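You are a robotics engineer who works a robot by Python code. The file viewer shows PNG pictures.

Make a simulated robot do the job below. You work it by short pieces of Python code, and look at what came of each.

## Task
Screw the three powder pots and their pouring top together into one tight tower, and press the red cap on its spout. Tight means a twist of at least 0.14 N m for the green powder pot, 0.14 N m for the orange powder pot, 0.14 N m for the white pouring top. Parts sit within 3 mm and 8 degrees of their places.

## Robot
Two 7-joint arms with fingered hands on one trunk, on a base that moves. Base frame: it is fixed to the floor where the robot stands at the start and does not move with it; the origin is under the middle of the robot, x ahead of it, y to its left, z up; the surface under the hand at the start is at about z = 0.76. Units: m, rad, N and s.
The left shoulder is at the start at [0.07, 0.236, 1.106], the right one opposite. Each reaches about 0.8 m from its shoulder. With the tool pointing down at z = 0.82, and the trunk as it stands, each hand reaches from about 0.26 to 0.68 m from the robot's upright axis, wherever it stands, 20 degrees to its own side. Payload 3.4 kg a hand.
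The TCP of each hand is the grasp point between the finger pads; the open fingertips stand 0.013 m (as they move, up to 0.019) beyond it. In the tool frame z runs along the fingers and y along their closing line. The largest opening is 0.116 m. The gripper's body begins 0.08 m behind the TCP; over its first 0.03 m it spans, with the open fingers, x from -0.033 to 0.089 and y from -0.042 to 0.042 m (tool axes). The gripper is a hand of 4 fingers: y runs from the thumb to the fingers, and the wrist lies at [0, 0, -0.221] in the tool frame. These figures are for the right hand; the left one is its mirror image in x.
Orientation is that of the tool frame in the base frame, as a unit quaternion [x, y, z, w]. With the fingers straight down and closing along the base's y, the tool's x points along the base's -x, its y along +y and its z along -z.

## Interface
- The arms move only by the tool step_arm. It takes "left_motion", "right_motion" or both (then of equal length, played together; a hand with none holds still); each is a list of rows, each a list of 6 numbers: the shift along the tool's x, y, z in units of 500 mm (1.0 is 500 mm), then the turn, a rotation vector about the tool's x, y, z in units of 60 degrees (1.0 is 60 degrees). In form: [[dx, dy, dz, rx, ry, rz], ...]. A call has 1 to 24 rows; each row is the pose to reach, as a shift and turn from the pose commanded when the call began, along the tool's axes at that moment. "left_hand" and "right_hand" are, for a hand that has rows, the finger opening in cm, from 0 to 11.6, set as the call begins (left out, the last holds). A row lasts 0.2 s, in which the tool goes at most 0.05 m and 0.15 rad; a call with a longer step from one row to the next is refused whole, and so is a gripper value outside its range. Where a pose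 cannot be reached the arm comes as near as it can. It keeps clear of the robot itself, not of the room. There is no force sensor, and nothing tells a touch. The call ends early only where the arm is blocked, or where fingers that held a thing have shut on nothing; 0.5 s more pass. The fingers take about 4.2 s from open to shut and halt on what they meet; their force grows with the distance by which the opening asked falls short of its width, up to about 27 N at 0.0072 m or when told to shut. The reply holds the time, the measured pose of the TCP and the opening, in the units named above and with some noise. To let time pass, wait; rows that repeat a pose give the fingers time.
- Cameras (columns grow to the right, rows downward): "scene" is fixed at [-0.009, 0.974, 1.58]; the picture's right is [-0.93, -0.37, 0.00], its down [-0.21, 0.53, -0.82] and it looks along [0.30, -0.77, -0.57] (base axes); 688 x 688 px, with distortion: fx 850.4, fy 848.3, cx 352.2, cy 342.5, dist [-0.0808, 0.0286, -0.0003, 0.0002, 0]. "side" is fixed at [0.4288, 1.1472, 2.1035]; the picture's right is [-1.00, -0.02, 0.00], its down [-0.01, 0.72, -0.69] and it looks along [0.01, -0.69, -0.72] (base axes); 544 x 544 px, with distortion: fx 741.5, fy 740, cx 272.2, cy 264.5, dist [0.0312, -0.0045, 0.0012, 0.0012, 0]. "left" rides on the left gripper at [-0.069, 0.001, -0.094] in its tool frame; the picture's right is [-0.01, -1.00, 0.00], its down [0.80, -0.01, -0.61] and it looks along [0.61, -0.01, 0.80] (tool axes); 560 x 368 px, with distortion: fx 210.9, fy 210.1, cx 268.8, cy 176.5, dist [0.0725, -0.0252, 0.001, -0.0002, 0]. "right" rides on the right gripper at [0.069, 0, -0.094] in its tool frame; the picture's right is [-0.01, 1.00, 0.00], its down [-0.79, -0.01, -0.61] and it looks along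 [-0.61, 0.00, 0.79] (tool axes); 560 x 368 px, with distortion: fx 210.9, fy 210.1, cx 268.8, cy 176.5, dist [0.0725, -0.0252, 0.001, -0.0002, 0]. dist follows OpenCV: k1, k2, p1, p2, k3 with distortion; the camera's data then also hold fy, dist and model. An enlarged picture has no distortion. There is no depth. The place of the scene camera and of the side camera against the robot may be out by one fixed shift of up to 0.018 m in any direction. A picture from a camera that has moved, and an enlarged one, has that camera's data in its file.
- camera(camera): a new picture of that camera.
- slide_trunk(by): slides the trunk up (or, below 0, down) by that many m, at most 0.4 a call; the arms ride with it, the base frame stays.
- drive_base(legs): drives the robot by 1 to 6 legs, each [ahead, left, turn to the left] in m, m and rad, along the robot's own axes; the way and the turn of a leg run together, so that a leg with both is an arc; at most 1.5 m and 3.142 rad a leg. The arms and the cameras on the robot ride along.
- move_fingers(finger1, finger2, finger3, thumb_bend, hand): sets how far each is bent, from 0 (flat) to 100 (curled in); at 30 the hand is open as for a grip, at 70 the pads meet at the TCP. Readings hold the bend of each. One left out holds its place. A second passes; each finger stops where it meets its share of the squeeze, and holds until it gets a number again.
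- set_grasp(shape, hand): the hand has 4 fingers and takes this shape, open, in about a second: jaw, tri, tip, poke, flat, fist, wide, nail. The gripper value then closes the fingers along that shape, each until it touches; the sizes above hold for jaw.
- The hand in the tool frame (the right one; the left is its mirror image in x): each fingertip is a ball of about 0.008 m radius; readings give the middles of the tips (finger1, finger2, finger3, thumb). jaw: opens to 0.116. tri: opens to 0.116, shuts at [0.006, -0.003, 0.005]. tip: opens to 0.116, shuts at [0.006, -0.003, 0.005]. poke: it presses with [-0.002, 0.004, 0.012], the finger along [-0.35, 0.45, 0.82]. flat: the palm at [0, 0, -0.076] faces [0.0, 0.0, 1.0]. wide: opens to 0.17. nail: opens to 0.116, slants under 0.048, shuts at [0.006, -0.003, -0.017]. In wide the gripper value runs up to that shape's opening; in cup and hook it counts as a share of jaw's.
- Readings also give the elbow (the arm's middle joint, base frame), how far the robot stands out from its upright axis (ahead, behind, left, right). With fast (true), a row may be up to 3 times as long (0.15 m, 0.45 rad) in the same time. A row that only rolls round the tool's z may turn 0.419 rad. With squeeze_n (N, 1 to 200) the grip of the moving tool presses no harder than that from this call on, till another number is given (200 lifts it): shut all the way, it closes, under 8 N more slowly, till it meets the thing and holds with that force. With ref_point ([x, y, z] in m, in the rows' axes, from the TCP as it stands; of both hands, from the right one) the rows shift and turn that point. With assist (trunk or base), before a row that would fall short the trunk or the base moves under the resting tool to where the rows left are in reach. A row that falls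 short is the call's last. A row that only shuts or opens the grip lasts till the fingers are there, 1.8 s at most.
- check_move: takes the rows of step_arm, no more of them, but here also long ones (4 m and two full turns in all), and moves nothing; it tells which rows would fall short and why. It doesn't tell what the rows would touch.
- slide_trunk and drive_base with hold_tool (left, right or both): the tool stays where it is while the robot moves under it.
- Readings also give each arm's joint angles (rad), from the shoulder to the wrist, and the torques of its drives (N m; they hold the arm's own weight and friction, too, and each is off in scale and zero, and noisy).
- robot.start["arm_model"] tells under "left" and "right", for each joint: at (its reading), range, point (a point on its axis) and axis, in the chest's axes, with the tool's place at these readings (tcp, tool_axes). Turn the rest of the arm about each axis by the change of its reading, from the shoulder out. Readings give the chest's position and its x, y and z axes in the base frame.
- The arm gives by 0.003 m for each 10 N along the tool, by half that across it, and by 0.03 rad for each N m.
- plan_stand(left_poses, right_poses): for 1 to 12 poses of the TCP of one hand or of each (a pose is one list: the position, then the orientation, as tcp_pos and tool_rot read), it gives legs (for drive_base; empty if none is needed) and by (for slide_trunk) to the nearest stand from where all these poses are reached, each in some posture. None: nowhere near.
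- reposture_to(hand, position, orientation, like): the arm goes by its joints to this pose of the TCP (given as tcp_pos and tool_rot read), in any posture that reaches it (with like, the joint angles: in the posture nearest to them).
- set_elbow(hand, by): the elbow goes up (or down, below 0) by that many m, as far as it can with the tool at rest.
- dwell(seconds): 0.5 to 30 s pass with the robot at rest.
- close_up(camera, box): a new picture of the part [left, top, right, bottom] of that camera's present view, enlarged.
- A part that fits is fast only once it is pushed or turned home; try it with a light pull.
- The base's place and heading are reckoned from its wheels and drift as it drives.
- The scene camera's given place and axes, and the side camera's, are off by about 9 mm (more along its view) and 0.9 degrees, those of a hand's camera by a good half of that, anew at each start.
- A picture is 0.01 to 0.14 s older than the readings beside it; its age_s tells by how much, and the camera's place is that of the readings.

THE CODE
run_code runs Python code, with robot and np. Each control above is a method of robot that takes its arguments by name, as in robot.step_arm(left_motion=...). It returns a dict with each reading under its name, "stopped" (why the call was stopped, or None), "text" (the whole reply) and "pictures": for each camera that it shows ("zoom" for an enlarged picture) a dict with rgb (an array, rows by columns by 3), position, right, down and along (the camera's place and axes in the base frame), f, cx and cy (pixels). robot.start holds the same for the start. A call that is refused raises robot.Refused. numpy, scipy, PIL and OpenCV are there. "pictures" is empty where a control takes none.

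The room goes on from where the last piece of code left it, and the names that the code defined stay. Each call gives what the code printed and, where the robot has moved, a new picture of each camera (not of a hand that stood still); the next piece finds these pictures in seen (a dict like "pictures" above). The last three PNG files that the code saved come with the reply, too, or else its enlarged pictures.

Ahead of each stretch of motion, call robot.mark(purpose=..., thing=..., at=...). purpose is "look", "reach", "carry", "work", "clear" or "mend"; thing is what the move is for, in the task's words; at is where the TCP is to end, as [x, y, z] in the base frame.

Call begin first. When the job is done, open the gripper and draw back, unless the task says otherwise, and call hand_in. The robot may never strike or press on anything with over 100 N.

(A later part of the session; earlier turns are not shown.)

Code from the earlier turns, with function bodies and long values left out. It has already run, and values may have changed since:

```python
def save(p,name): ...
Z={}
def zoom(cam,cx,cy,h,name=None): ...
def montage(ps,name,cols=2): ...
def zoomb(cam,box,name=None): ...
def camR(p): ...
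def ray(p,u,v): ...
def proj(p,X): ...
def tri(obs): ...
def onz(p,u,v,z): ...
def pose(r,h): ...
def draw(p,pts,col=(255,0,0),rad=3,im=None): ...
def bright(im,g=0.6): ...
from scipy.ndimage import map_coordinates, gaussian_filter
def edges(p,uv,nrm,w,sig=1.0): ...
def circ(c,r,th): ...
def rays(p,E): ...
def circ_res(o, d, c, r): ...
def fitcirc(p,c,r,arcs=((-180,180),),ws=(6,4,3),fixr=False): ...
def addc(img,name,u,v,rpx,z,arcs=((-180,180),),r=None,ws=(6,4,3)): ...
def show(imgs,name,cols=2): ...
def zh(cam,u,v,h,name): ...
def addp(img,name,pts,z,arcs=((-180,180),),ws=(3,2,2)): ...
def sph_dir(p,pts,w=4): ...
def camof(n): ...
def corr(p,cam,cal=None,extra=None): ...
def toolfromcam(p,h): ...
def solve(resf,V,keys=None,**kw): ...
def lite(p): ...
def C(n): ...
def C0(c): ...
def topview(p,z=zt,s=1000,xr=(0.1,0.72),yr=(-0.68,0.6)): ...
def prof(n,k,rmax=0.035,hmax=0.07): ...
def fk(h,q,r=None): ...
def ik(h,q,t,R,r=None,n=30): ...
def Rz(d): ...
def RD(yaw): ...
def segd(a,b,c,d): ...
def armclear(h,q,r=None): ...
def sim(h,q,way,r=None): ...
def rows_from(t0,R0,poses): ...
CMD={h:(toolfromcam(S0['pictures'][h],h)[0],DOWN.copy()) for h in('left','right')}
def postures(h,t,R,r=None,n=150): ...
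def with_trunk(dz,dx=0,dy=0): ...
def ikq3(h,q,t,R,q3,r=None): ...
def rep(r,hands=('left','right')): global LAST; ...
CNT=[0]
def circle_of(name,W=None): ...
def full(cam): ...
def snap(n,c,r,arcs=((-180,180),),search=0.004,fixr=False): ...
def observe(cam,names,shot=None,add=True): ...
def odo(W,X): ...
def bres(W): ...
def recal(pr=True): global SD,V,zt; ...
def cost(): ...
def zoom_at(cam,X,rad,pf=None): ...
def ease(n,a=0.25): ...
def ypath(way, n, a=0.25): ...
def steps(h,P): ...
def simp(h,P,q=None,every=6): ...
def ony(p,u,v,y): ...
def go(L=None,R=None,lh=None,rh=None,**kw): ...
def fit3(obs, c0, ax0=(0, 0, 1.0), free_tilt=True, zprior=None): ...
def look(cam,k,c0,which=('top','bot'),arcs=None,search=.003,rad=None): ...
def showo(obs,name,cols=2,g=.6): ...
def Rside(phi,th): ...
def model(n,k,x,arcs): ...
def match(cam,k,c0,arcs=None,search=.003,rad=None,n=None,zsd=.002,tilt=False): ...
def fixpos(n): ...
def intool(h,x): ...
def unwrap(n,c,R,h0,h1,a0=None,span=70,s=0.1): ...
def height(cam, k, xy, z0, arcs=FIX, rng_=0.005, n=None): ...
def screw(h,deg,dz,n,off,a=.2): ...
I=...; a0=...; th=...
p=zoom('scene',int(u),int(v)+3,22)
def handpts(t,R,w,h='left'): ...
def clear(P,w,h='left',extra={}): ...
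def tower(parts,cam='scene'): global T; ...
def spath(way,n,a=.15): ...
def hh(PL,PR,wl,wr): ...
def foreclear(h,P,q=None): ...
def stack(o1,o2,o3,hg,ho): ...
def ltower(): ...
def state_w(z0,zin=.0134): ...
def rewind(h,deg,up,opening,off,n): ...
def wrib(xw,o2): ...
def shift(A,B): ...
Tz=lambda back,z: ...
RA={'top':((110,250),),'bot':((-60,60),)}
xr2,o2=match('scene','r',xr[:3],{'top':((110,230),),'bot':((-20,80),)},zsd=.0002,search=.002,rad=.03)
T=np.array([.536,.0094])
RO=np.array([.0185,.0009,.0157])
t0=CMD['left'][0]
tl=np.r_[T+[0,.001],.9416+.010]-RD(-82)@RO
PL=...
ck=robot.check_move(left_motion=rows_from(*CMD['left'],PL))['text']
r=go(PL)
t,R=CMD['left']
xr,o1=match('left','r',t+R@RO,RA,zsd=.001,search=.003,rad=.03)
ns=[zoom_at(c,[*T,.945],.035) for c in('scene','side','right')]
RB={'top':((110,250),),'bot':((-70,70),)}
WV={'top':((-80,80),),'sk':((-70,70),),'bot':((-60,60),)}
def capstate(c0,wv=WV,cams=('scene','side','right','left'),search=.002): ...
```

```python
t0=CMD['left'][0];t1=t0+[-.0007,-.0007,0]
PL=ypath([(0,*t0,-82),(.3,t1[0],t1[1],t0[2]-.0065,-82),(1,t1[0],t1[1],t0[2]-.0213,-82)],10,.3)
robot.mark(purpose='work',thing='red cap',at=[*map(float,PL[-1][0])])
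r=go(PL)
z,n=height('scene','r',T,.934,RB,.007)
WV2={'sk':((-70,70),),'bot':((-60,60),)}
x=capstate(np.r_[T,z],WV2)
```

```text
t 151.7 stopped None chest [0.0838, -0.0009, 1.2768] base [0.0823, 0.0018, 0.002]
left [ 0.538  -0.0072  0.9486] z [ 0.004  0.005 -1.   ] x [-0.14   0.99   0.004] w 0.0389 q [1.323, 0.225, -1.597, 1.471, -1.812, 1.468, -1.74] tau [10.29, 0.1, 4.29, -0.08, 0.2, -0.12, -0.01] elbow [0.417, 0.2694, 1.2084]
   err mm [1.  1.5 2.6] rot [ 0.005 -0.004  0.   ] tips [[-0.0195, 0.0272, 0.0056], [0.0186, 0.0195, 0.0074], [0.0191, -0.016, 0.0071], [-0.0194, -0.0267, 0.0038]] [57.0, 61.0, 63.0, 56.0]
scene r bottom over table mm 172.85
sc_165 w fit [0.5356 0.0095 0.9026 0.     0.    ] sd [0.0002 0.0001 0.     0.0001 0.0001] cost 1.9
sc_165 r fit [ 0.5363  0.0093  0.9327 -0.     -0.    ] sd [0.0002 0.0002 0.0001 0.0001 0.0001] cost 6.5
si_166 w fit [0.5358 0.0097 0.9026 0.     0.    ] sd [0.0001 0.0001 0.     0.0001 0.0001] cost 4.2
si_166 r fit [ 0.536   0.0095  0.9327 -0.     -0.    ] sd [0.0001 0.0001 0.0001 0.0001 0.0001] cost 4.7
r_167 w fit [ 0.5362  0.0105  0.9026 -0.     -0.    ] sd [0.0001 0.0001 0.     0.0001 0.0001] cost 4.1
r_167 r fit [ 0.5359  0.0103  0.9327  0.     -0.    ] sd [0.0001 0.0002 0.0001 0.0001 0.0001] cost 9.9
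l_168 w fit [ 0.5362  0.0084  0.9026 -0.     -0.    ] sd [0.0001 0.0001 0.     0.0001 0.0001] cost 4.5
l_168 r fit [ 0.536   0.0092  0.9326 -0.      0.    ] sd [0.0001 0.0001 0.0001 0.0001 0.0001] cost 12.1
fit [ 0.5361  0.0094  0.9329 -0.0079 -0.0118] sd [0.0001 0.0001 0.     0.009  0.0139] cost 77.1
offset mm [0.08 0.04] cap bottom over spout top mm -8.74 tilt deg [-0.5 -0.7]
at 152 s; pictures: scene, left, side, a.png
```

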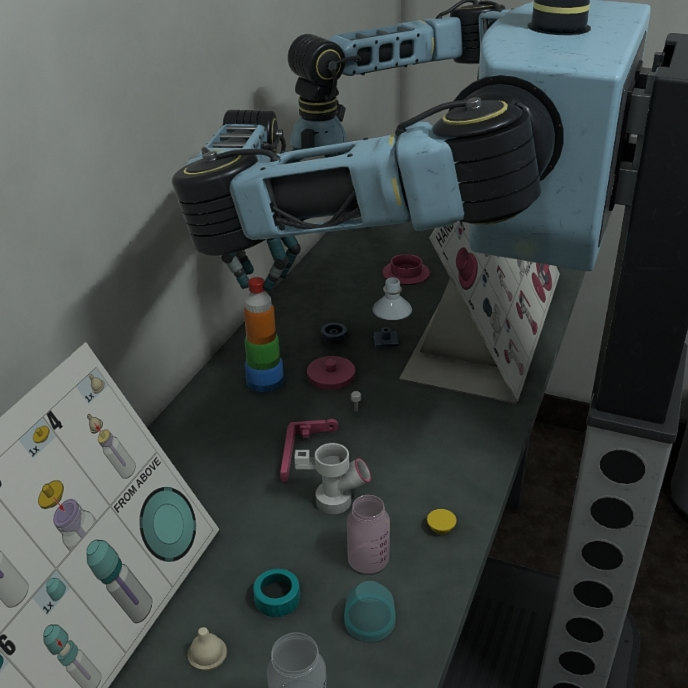

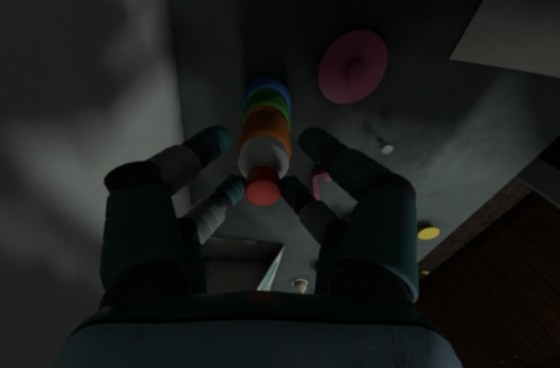

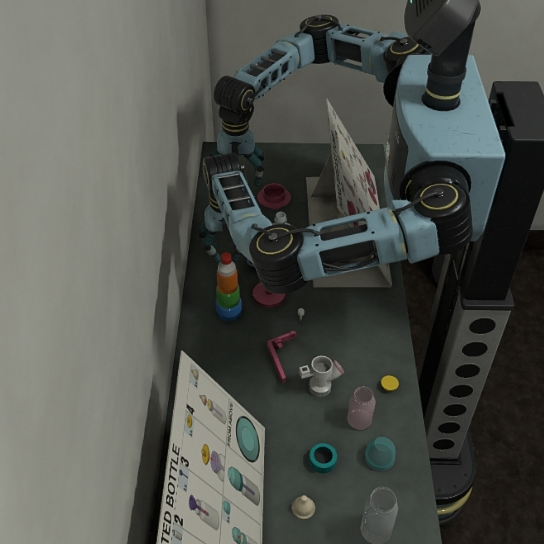

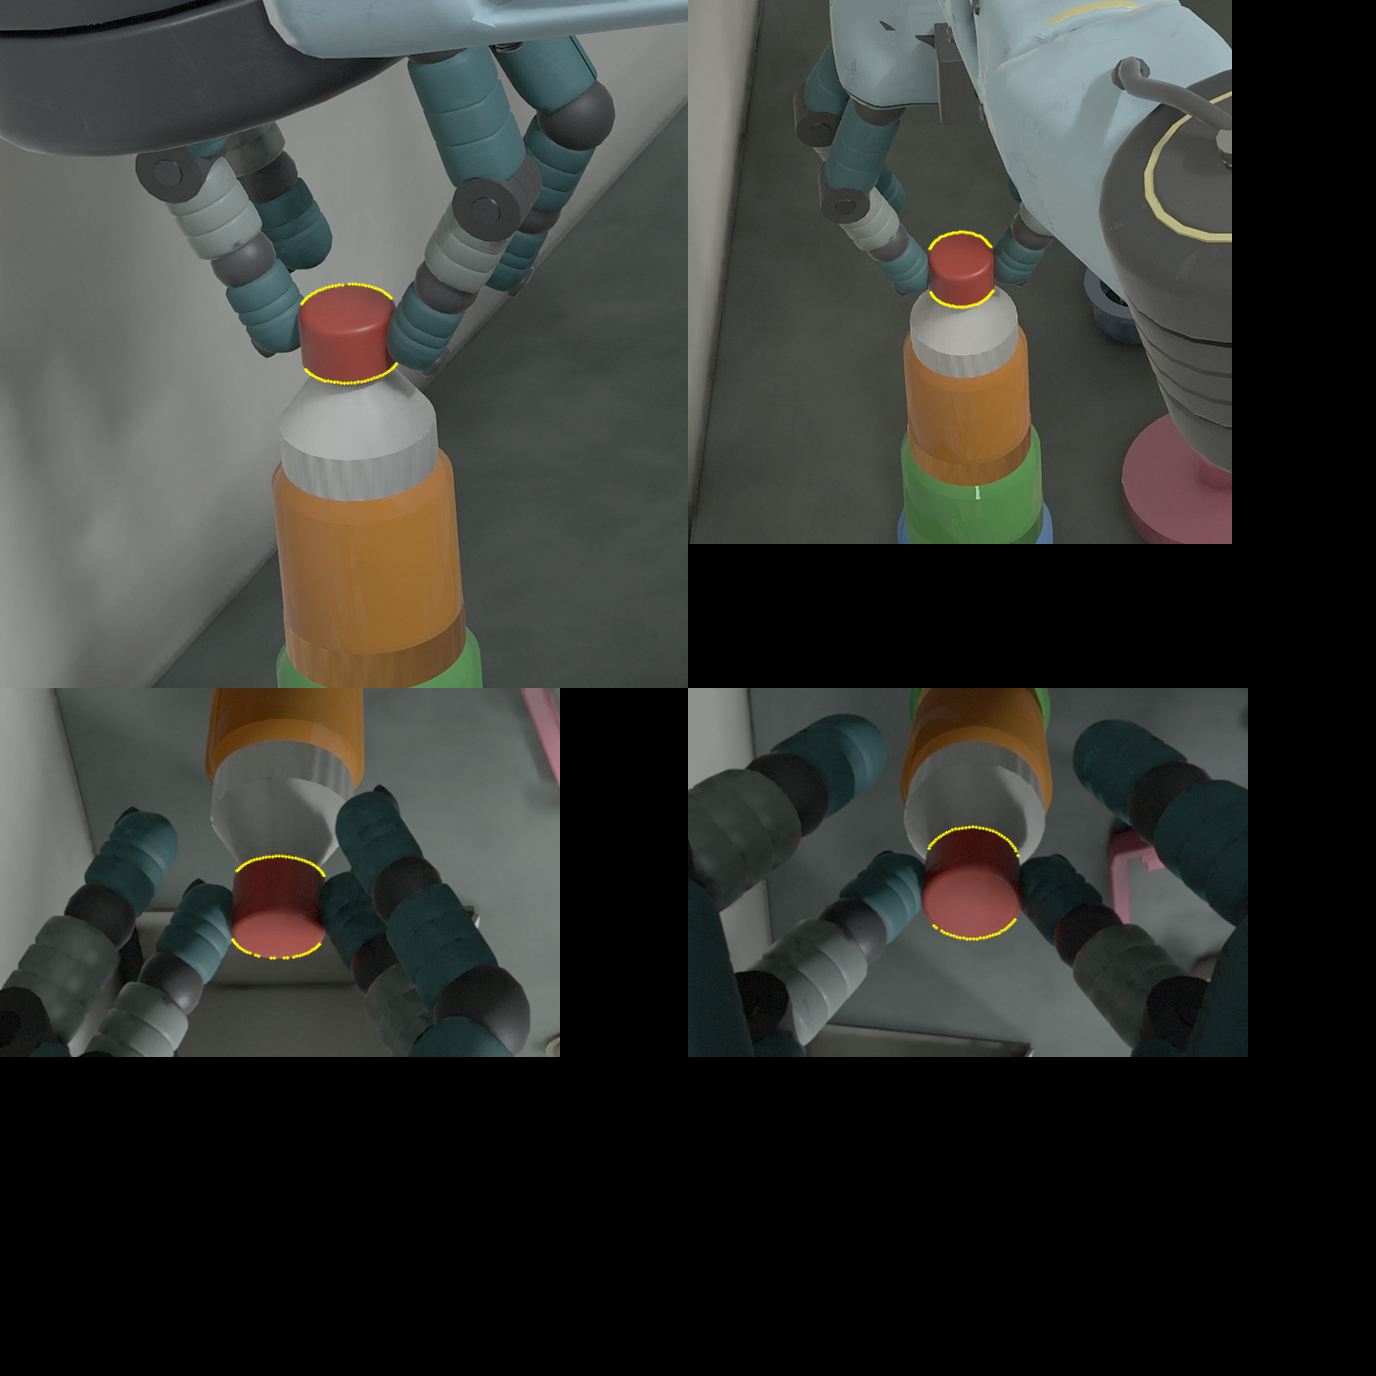

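```python
t0,R=CMD['left']
r=go([(t0-[0,0,.005*s],R) for s in ease(5,.3)])
z,n=height('scene','r',T,.932,RB,.005)
x=capstate(np.r_[T,z],WV2,cams=('scene','side','right'))
t,R=CMD['left'];xr,o1=match('left','r',t+R@RO+[0,0,.001],RA,zsd=.002,search=.003,rad=.03);print(intool('left',xr))
```

```text
t 152.8 stopped None chest [0.0838, -0.0009, 1.2767] base [0.0823, 0.0019, 0.002]
left [ 0.537  -0.0087  0.9444] z [ 0.005  0.006 -1.   ] x [-0.14   0.99   0.005] w 0.0389 q [1.316, 0.22, -1.602, 1.464, -1.817, 1.463, -1.74] tau [9.51, 0.44, 4.1, 0.1, 0.15, -0.15, 0.05] elbow [0.4131, 0.2683, 1.2055]
   err mm [0.  0.  3.4] rot [ 0.006 -0.005  0.   ] tips [[-0.0195, 0.0272, 0.0056], [0.0186, 0.0195, 0.0074], [0.0191, -0.016, 0.0071], [-0.0194, -0.0267, 0.0038]] [57.0, 62.0, 64.0, 56.0]
scene r bottom over table mm 173.05
sc_170 w fit [0.5358 0.0094 0.9026 0.     0.    ] sd [0.0002 0.0001 0.     0.0001 0.0001] cost 1.7
sc_170 r fit [ 0.5357  0.0092  0.9329 -0.     -0.    ] sd [0.0002 0.0002 0.0001 0.0001 0.0001] cost 5.1
si_171 w fit [0.5359 0.0096 0.9026 0.     0.    ] sd [0.0001 0.0001 0.     0.0001 0.0001] cost 4.2
si_171 r fit [ 0.5356  0.0094  0.9329 -0.     -0.    ] sd [0.0001 0.0001 0.0001 0.0001 0.0001] cost 2.7
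r_172 w fit [ 0.5362  0.0106  0.9026 -0.     -0.    ] sd [0.0002 0.0001 0.     0.0001 0.0001] cost 4.5
r_172 r fit [ 0.5355  0.0095  0.9329  0.     -0.    ] sd [0.0001 0.0002 0.0001 0.0001 0.0001] cost 9.7
fit [ 0.5357  0.0095  0.933   0.0096 -0.0188] sd [0.0001 0.0001 0.0001 0.0095 0.0144] cost 15.4
offset mm [-0.32  0.11] cap bottom over spout top mm -8.57 tilt deg [ 0.5 -1.1]
l_173 r fit [0.5359 0.01   0.9293 0.     0.    ] sd [0.0001 0.0004 0.0005 0.0001 0.0001] cost 3.6
(array([0.0187, 0.0014, 0.0118]), array([ 0.0037,  0.0046, -1.    ]))
at 153 s; pictures: scene, left, side, a.png
```

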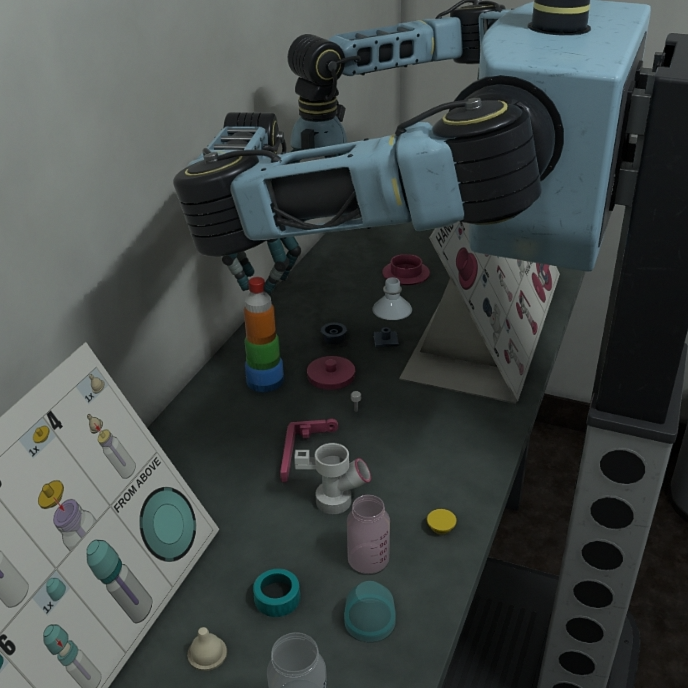

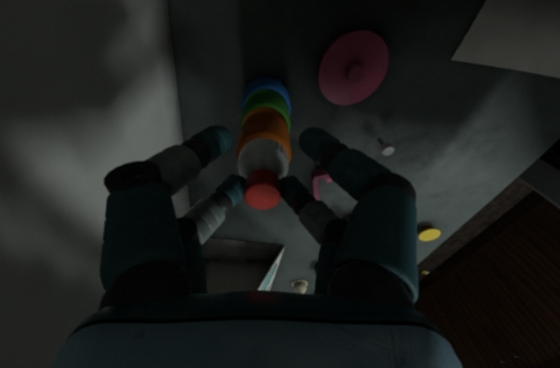

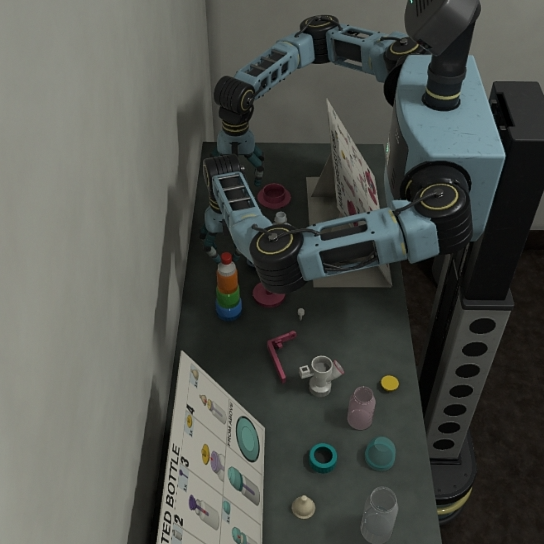

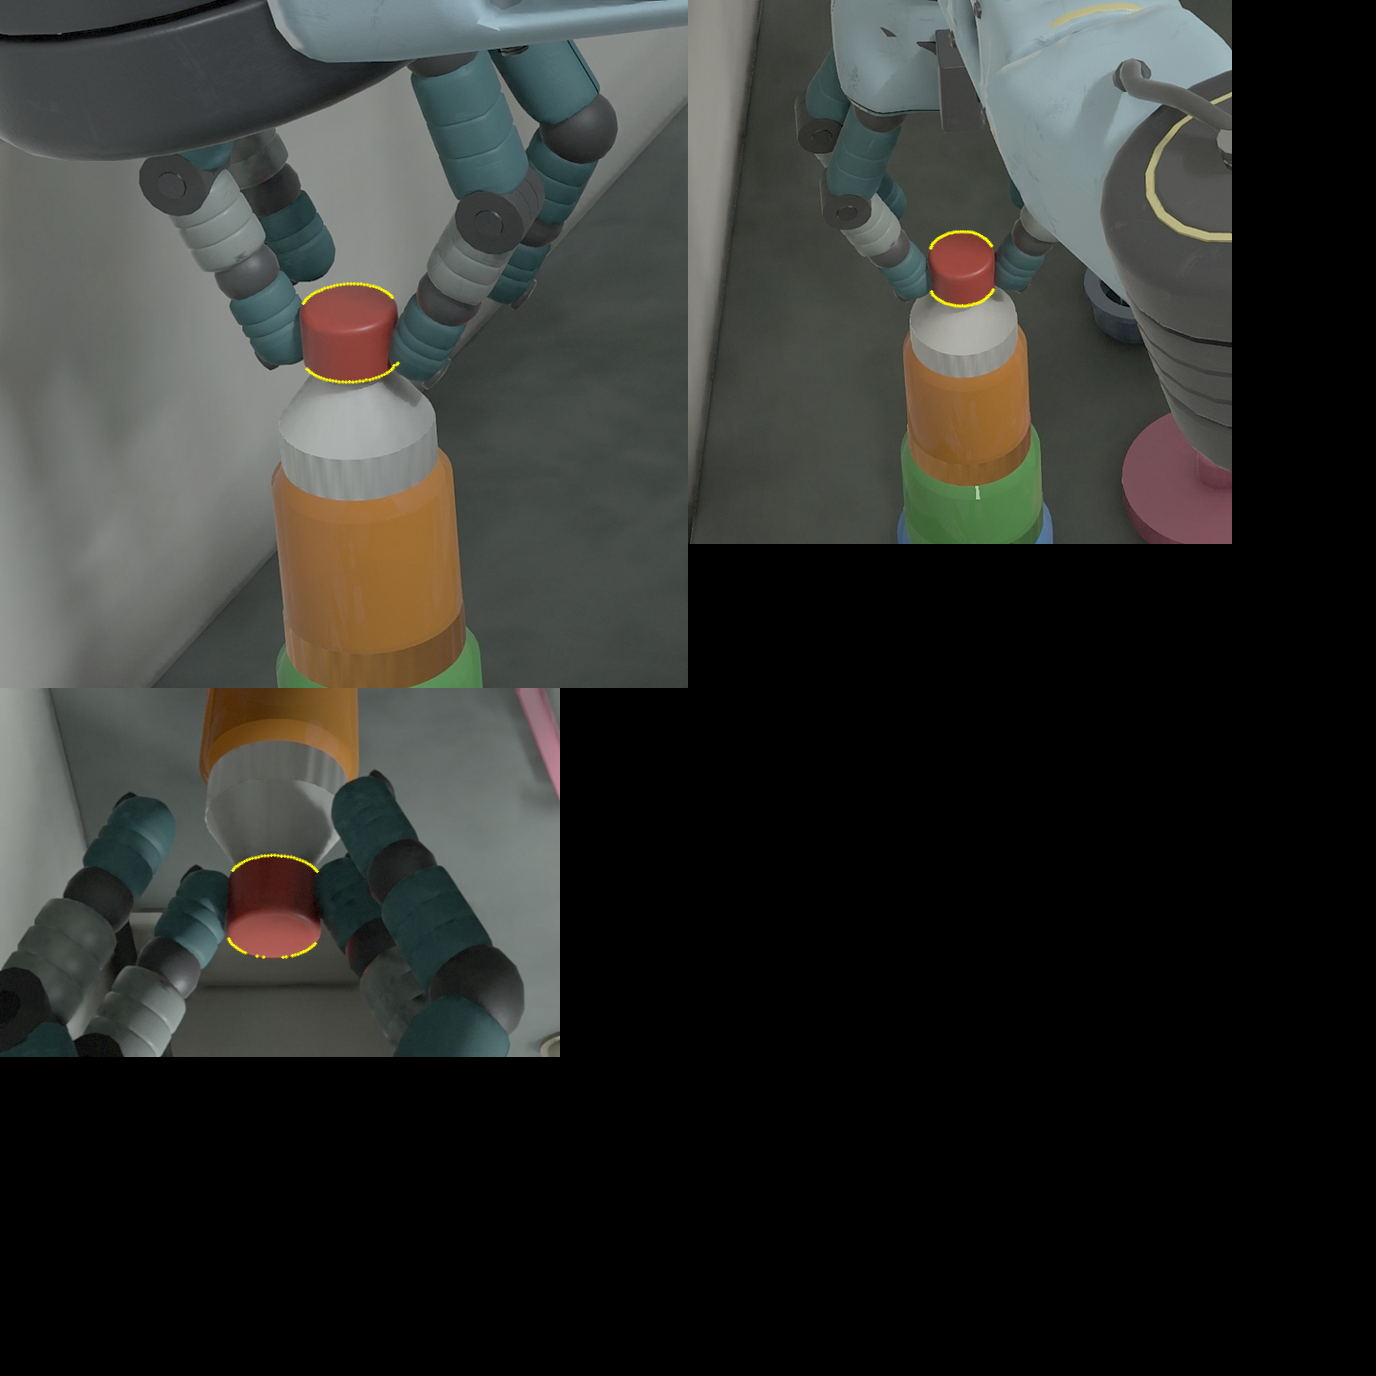

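```python
t0,R=CMD['left'];t1=t0+R@[-.0003,.0015,0];t1[2]=.9665
robot.mark(purpose='work',thing='red cap',at=[float(t1[0]),float(t1[1]),.951])
r=go([(t0,R),(t0+[0,0,.001],R),(t0+[0,0,.003],R)]+[(t0+[0,0,.003]+(t1-t0-[0,0,.003])*s,R) for s in ease(4,.3)],None,3.4)
r=go([CMD['left']],None,0,squeeze_n=27)
z,n=height('scene','r',T,.932,{'bot':((-70,70),)},.005)
montage([bright(Z[zoom_at(c,[*T,.945],.035)]['rgb']) for c in('scene','side','right','left')],'a.png')
```

```text
t 155.5 stopped None chest [0.0843, -0.0008, 1.2767] base [0.0823, 0.0018, 0.002]
left [ 0.539  -0.0102  0.9667] z [ 0.004  0.002 -1.   ] x [-0.141  0.99   0.001] w 0.0343 q [1.351, 0.23, -1.576, 1.491, -1.787, 1.499, -1.733] tau [12.66, 0.46, 6.2, 0.49, 0.24, 0.06, 0.02] elbow [0.4177, 0.2734, 1.214]
   err mm [ 0.5 -1.4  0.2] rot [ 0.002 -0.004  0.002] tips [[-0.0185, 0.0251, 0.005], [0.0194, 0.0245, 0.0052], [0.0195, -0.0263, 0.0046], [-0.0187, -0.0251, 0.0041]] [58.0, 58.0, 58.0, 58.0]
t 157.4 stopped None chest [0.0843, -0.0008, 1.2767] base [0.0823, 0.0018, 0.002]
left [ 0.5389 -0.01    0.9666] z [ 0.005  0.003 -1.   ] x [-0.141  0.99   0.002] w 0.0001 q [1.351, 0.23, -1.576, 1.489, -1.785, 1.499, -1.733] tau [12.41, 0.12, 5.97, 0.16, 0.12, -0.03, 0.05] elbow [0.4177, 0.2734, 1.214]
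   err mm [ 0.4 -1.2  0.1] rot [ 0.003 -0.005  0.002] tips [[-0.019, 0.0075, 0.0045], [0.0186, 0.0071, 0.0045], [0.0193, -0.0052, 0.0056], [-0.0187, -0.0037, 0.0043]] [70.0, 71.0, 71.0, 70.0]
scene r bottom over table mm 173.15
at 157 s; pictures: scene, left, side, a.png
```

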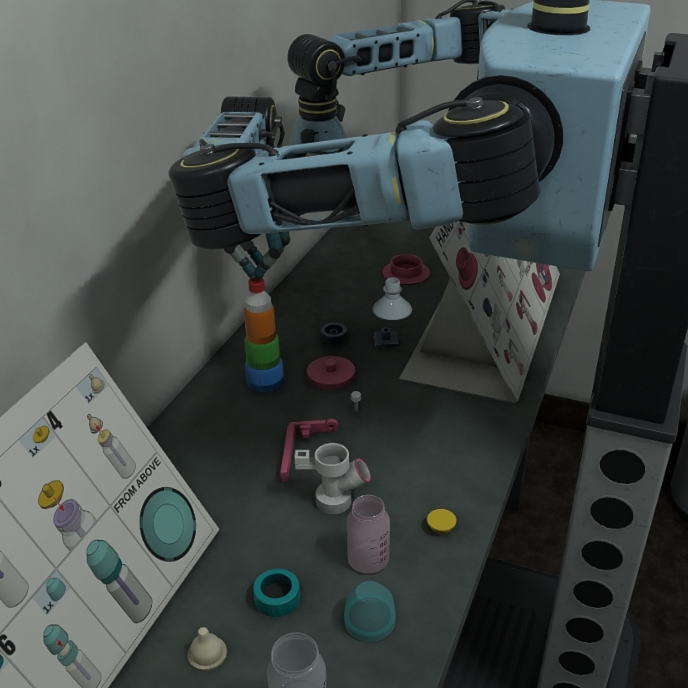

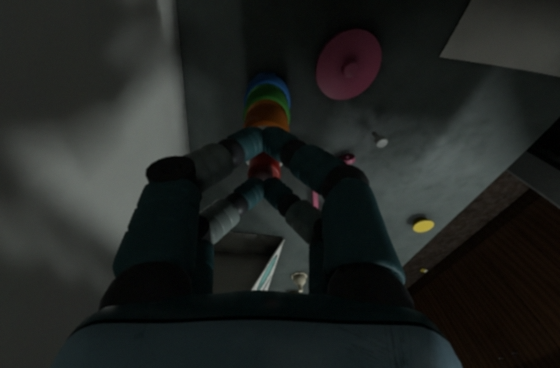

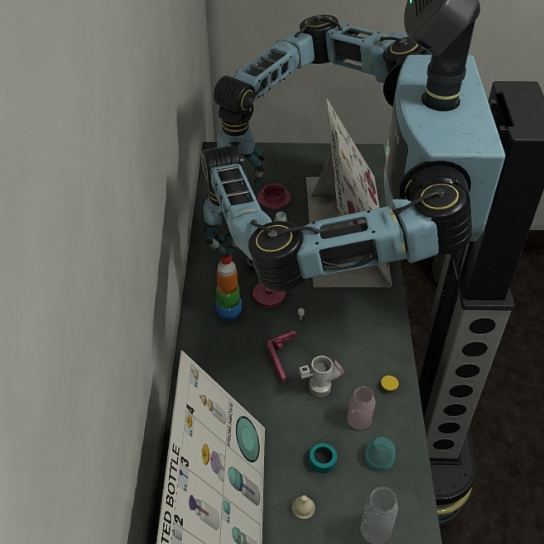

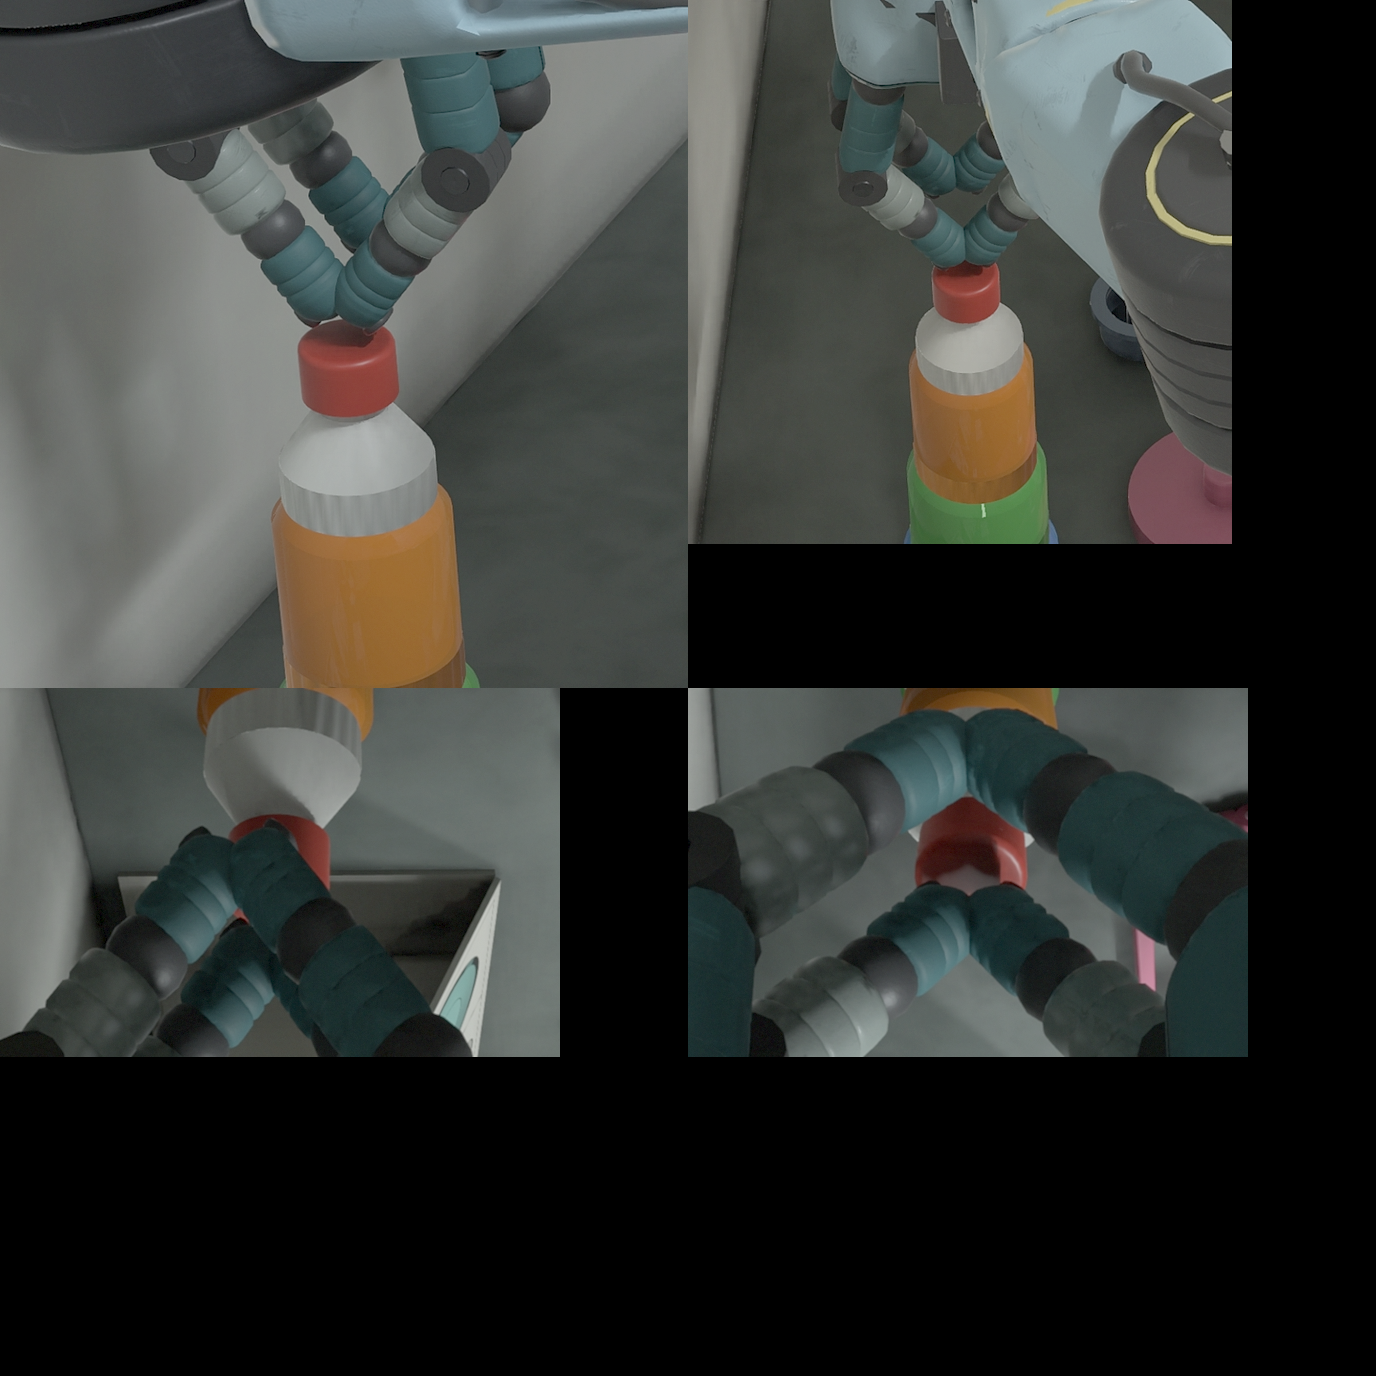

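```python
t0,R=CMD['left'];t1=t0+R@[0,-.001,0]
PL=ypath([(0,*t0,-82),(.25,t1[0],t1[1],.962,-82),(1,t1[0],t1[1],.9478,-82)],9,.3)
r=go(PL)
z,n=height('scene','r',T,.931,{'bot':((-70,70),)},.004);height('side','r',T,.931,{'bot':((-70,70),)},.004)
xw,o1=match('scene','w',[*T,.9026],WV2,zsd=.00001,search=.002,rad=.04)
montage([bright(Z[zoom_at(c,[*T,.945],.035)]['rgb']) for c in('scene','side','right','left')],'a.png')
```

```text
t 159.5 stopped None chest [0.0806, -0.0011, 1.2765] base [0.0823, 0.0019, 0.002]
left [ 0.5365 -0.0099  0.9571] z [ 0.001  0.007 -1.   ] x [-0.141  0.99   0.007] w 0.0005 q [1.339, 0.216, -1.587, 1.463, -1.794, 1.489, -1.744] tau [3.09, 0.41, -1.46, -1.37, 0.24, -0.76, 0.0] elbow [0.4172, 0.2697, 1.2136]
   err mm [-1.  -0.9  9.3] rot [ 0.007 -0.001  0.002] tips [[-0.0191, 0.009, 0.0038], [0.0196, 0.0082, 0.0028], [0.019, -0.0037, 0.0033], [-0.0183, -0.0051, 0.0043]] [70.0, 70.0, 72.0, 70.0]
scene r bottom over table mm 171.95
side r bottom over table mm 171.95
sc_181 w fit [0.536  0.0091 0.9026 0.     0.    ] sd [0.0002 0.0001 0.     0.0001 0.0001] cost 2.0
at 160 s; pictures: scene, left, side, a.png
```

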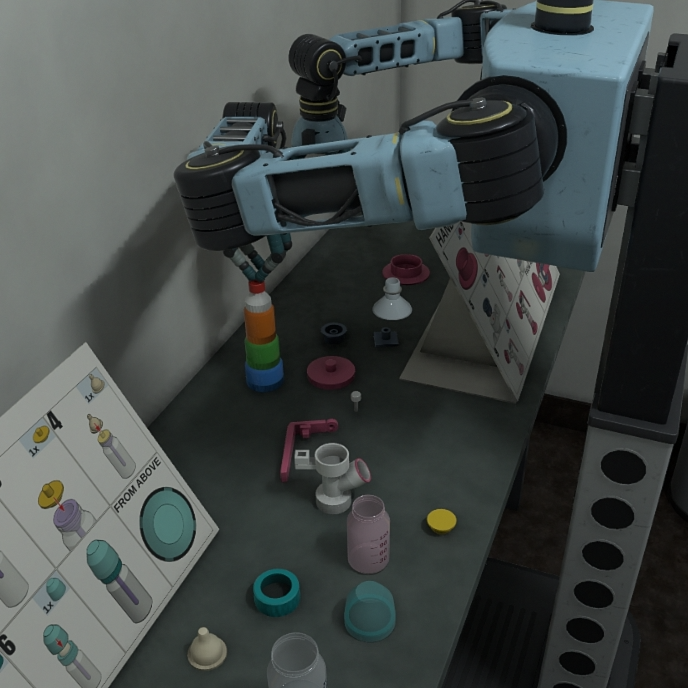

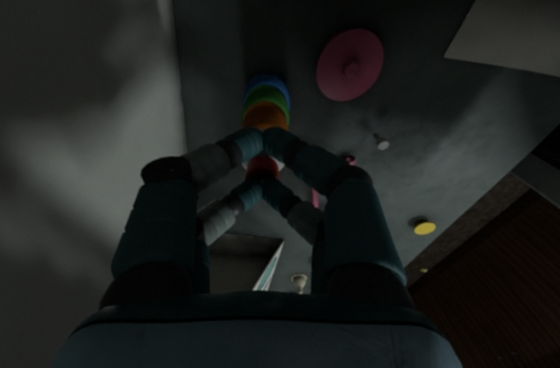

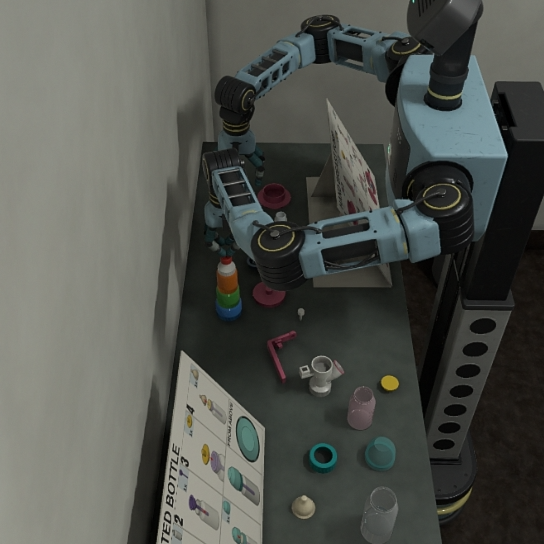

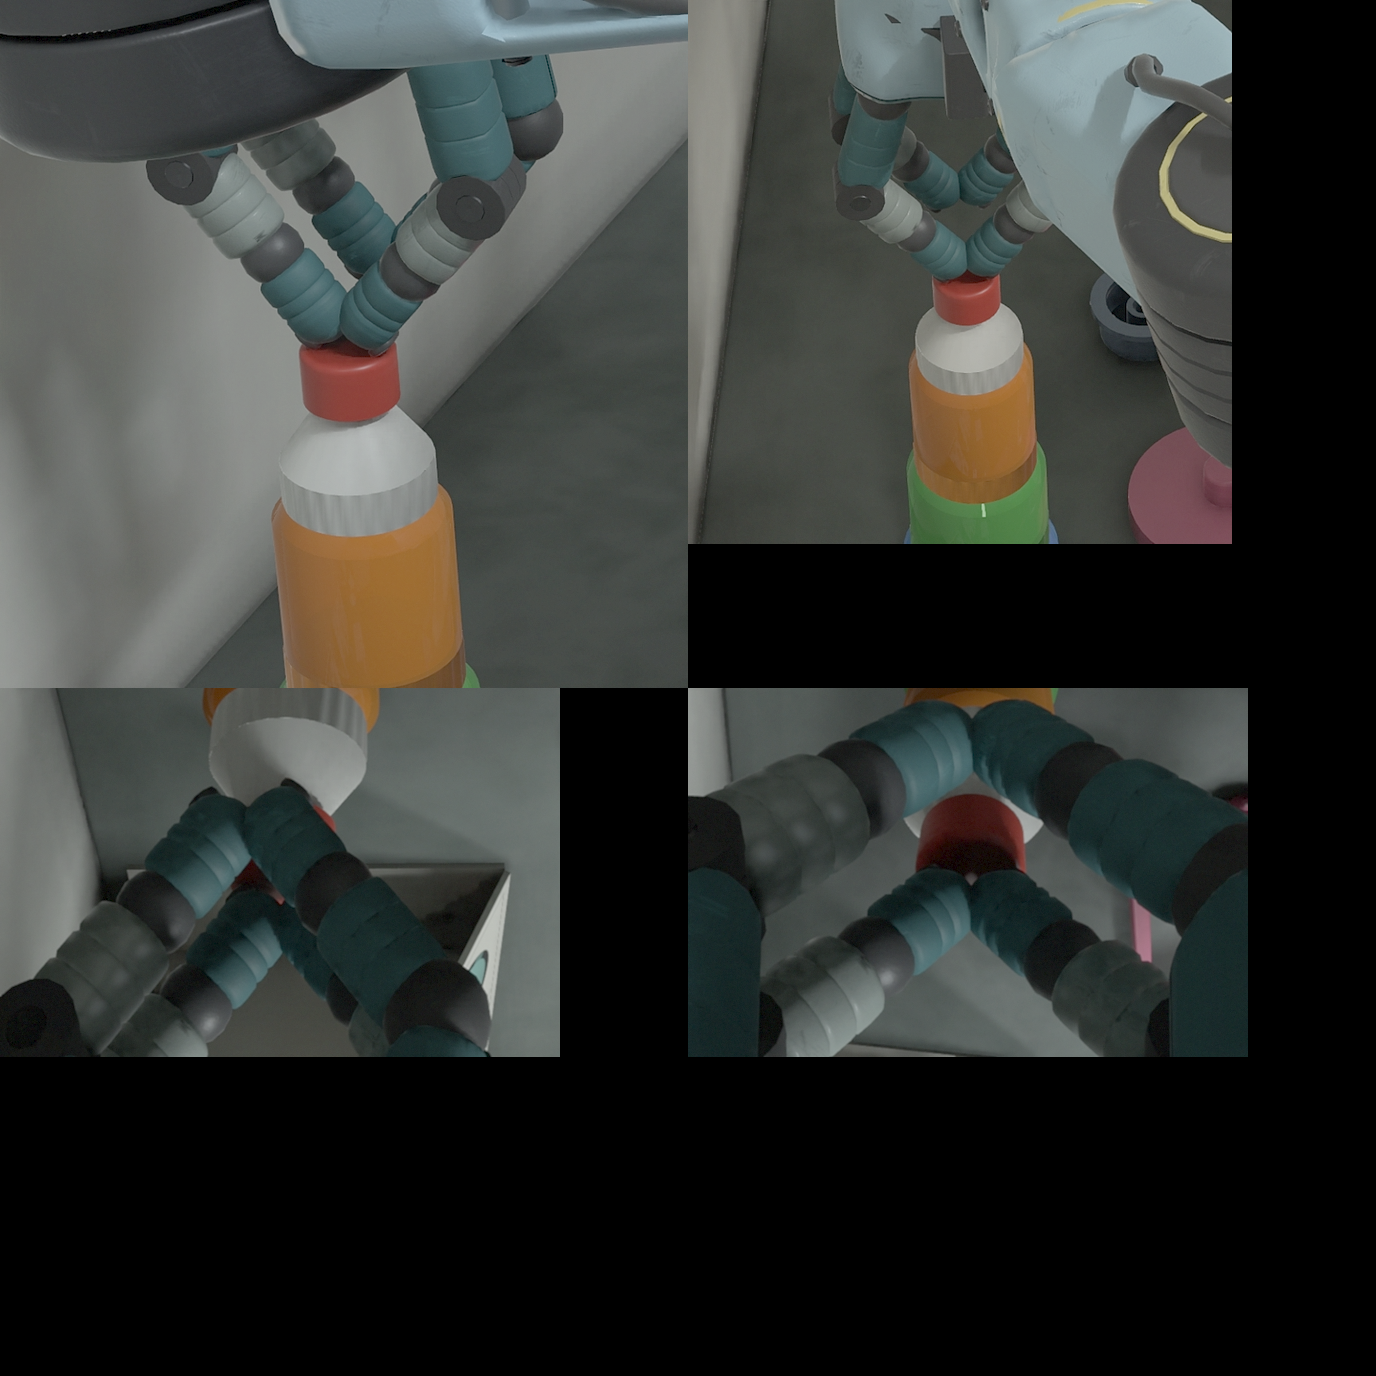

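```python
def tight_zoom(cam,X,h):
    u_,v_=proj(corr(full(cam),cam),X)[0];CNT[0]+=1;n='%s_%d'%(cam[:2],CNT[0]);zoom(cam,int(u_),int(v_),h,n);return n
def capside(n,z):
    # left and right outline of the cap and of the white skirt, across the view, in mm
    p=C(n);d=np.r_[T,0]-p['position'];d[2]=0;d/=np.linalg.norm(d);s=np.array([-d[1],d[0],0]);out=[]
    im=p['rgb'].astype(float);red=im[...,0]-im[...,1];grey=im[...,2]
    for I,zs,r_ in((red,np.arange(z+.002,z+.009,.0005),.0121),(grey,np.arange(.9026+.004,.9026+.011,.0005),.0196)):
        e=[]
        for sg in(-1,1):
            ss=sg*np.arange(r_-.002,r_+.002,.00005);pr=np.mean([map_coordinates(I,proj(p,np.r_[T,zz]+ss[:,None]*s).T[::-1],order=1) for zz in zs],0)
            g_=np.abs(np.gradient(gaussian_filter(pr,3)));e.append(ss[g_.argmax()])
        out.append(round((e[0]+e[1])*500,2))
    return out
ns=[tight_zoom('scene',[*T,.928],24),tight_zoom('side',[*T,.928],18)]
print([capside(n,.9318) for n in ns],'before',capside('sc_177',.933),capside('si_178',.933))
# spout length and cap height from the start pictures
p=C('sc_160');a0=np.arctan2(*(p['position'][:2]-T)[::-1]);th=a0+np.radians(np.arange(-40,40,1.));I=p['rgb'].astype(float).sum(2)
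print([(round(float(h*1000),1),int(map_coordinates(I,proj(p,circ([*T,.9416-h],.0091,th)).T[::-1],order=1).mean())) for h in np.arange(.009,.016,.0005)])
montage([bright(Z[n]['rgb']) for n in ns],'a.png')
```

```text
Traceback (most recent call last):
  File "code68", line 15, in <module>
    print([capside(n,.9318) for n in ns],'before',capside('sc_177',.933),capside('si_178',.933))
                                                  ~~~~~~~^^^^^^^^^^^^^^^
  File "code68", line 5, in capside
    p=C(n);d=np.r_[T,0]-p['position'];d[2]=0;d/=np.linalg.norm(d);s=np.array([-d[1],d[0],0]);out=[]
  File "code11", line 2, in C
    def C(n): return corr(Z[n],camof(n))
                          ~^^^
KeyError: 'sc_177'
at 160 s; pictures: 579_zoom.png, 581_zoom.png
```

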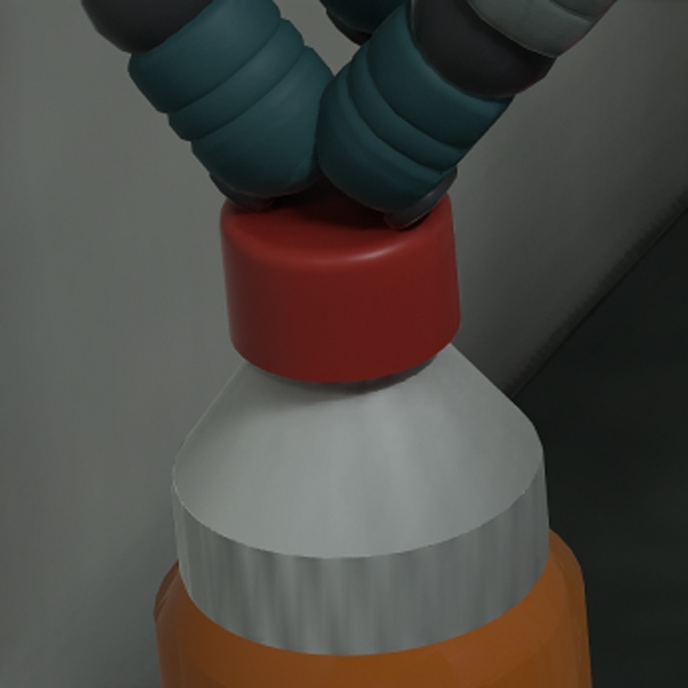

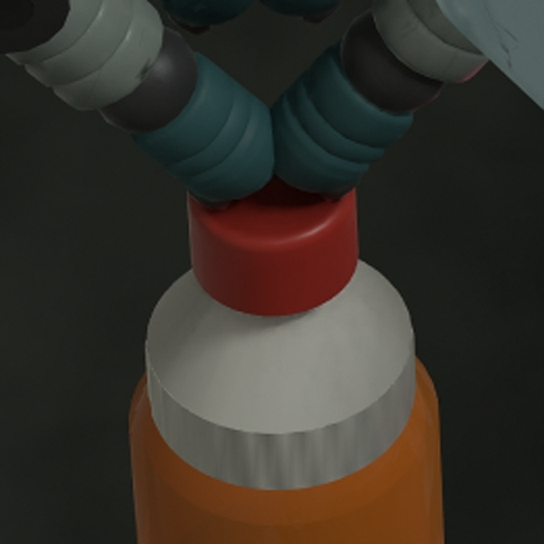

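```python
print([capside(n,.9318) for n in ns],'before',[(n,capside(n,.933)) for n in Z if n[:2] in('sc','si') and n[3:].isdigit() and 165<=int(n[3:])<=176])
p=C('sc_160');a0=np.arctan2(*(p['position'][:2]-T)[::-1]);th=a0+np.radians(np.arange(-40,40,1.));I=p['rgb'].astype(float).sum(2)
print([(round(float(h*1000),1),int(map_coordinates(I,proj(p,circ([*T,.9416-h],.0091,th)).T[::-1],order=1).mean())) for h in np.arange(.009,.016,.0005)])
for n in ns: height(camof(n),'r',T,.931,{'bot':((-70,70),)},.003,n);height(camof(n),'w',T,.9026,WV2,.002,n)
```

```text
[[np.float64(-0.27), np.float64(-0.15)], [np.float64(-0.1), np.float64(-0.13)]] before [('sc_165', [np.float64(0.97), np.float64(-0.28)]), ('si_166', [np.float64(-0.22), np.float64(-0.05)]), ('sc_169', [np.float64(0.55), np.float64(-0.93)]), ('sc_170', [np.float64(0.62), np.float64(-0.8)]), ('si_171', [np.float64(-0.57), np.float64(-0.05)]), ('sc_174', [np.float64(-0.05), np.float64(-0.15)]), ('sc_175', [np.float64(-0.05), np.float64(-0.13)]), ('si_176', [np.float64(0.05), np.float64(-0.08)])]
[(9.0, 328), (9.5, 327), (10.0, 326), (10.5, 326), (11.0, 325), (11.5, 319), (12.0, 381), (12.5, 415), (13.0, 412), (13.5, 414), (14.0, 415), (14.5, 415), (15.0, 415), (15.5, 414), (16.0, 414)]
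scene r bottom over table mm 171.95
scene w bottom over table mm 142.85
side r bottom over table mm 171.75
side w bottom over table mm 142.65
at 160 s; pictures: none, as the robot has not moved
```

```python
t0,R=CMD['left']
r=go([(t0-[0,0,.005*s],R) for s in ease(4,.3)])
def capnow():
    ns=[tight_zoom('scene',[*T,.928],24),tight_zoom('side',[*T,.928],18)]
    for n in ns:
        zr,_=height(camof(n),'r',T,.933,{'bot':((-70,70),)},.006,n);zw,_=height(camof(n),'w',T,.904,WV2,.005,n);print('  depth mm',round((zw+.039-zr)*1000,2),capside(n,zr))
    montage([bright(Z[n]['rgb']) for n in ns],'a.png')
capnow()
```

```text
t 160.7 stopped None chest [0.0795, -0.0004, 1.2764] base [0.0823, 0.0018, 0.002]
left [ 0.5364 -0.0097  0.9569] z [ 0.005  0.015 -1.   ] x [-0.141  0.99   0.014] w 0.0016 q [1.339, 0.213, -1.59, 1.456, -1.798, 1.489, -1.745] tau [-0.45, 0.95, -4.13, -2.1, 0.43, -1.05, 0.0] elbow [0.417, 0.2637, 1.217]
   err mm [-1.1 -0.7 14.1] rot [ 0.015 -0.005  0.002] tips [[-0.0191, 0.009, 0.0038], [0.0189, 0.0079, 0.0026], [0.0193, -0.0049, 0.003], [-0.0183, -0.0051, 0.0043]] [70.0, 70.0, 72.0, 70.0]
scene r bottom over table mm 171.85
scene w bottom over table mm 142.75
  depth mm 9.9 [np.float64(-0.4), np.float64(-0.25)]
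side r bottom over table mm 171.65
side w bottom over table mm 142.55
  depth mm 9.9 [np.float64(-0.25), np.float64(-0.23)]
at 161 s; pictures: scene, side, a.png
```

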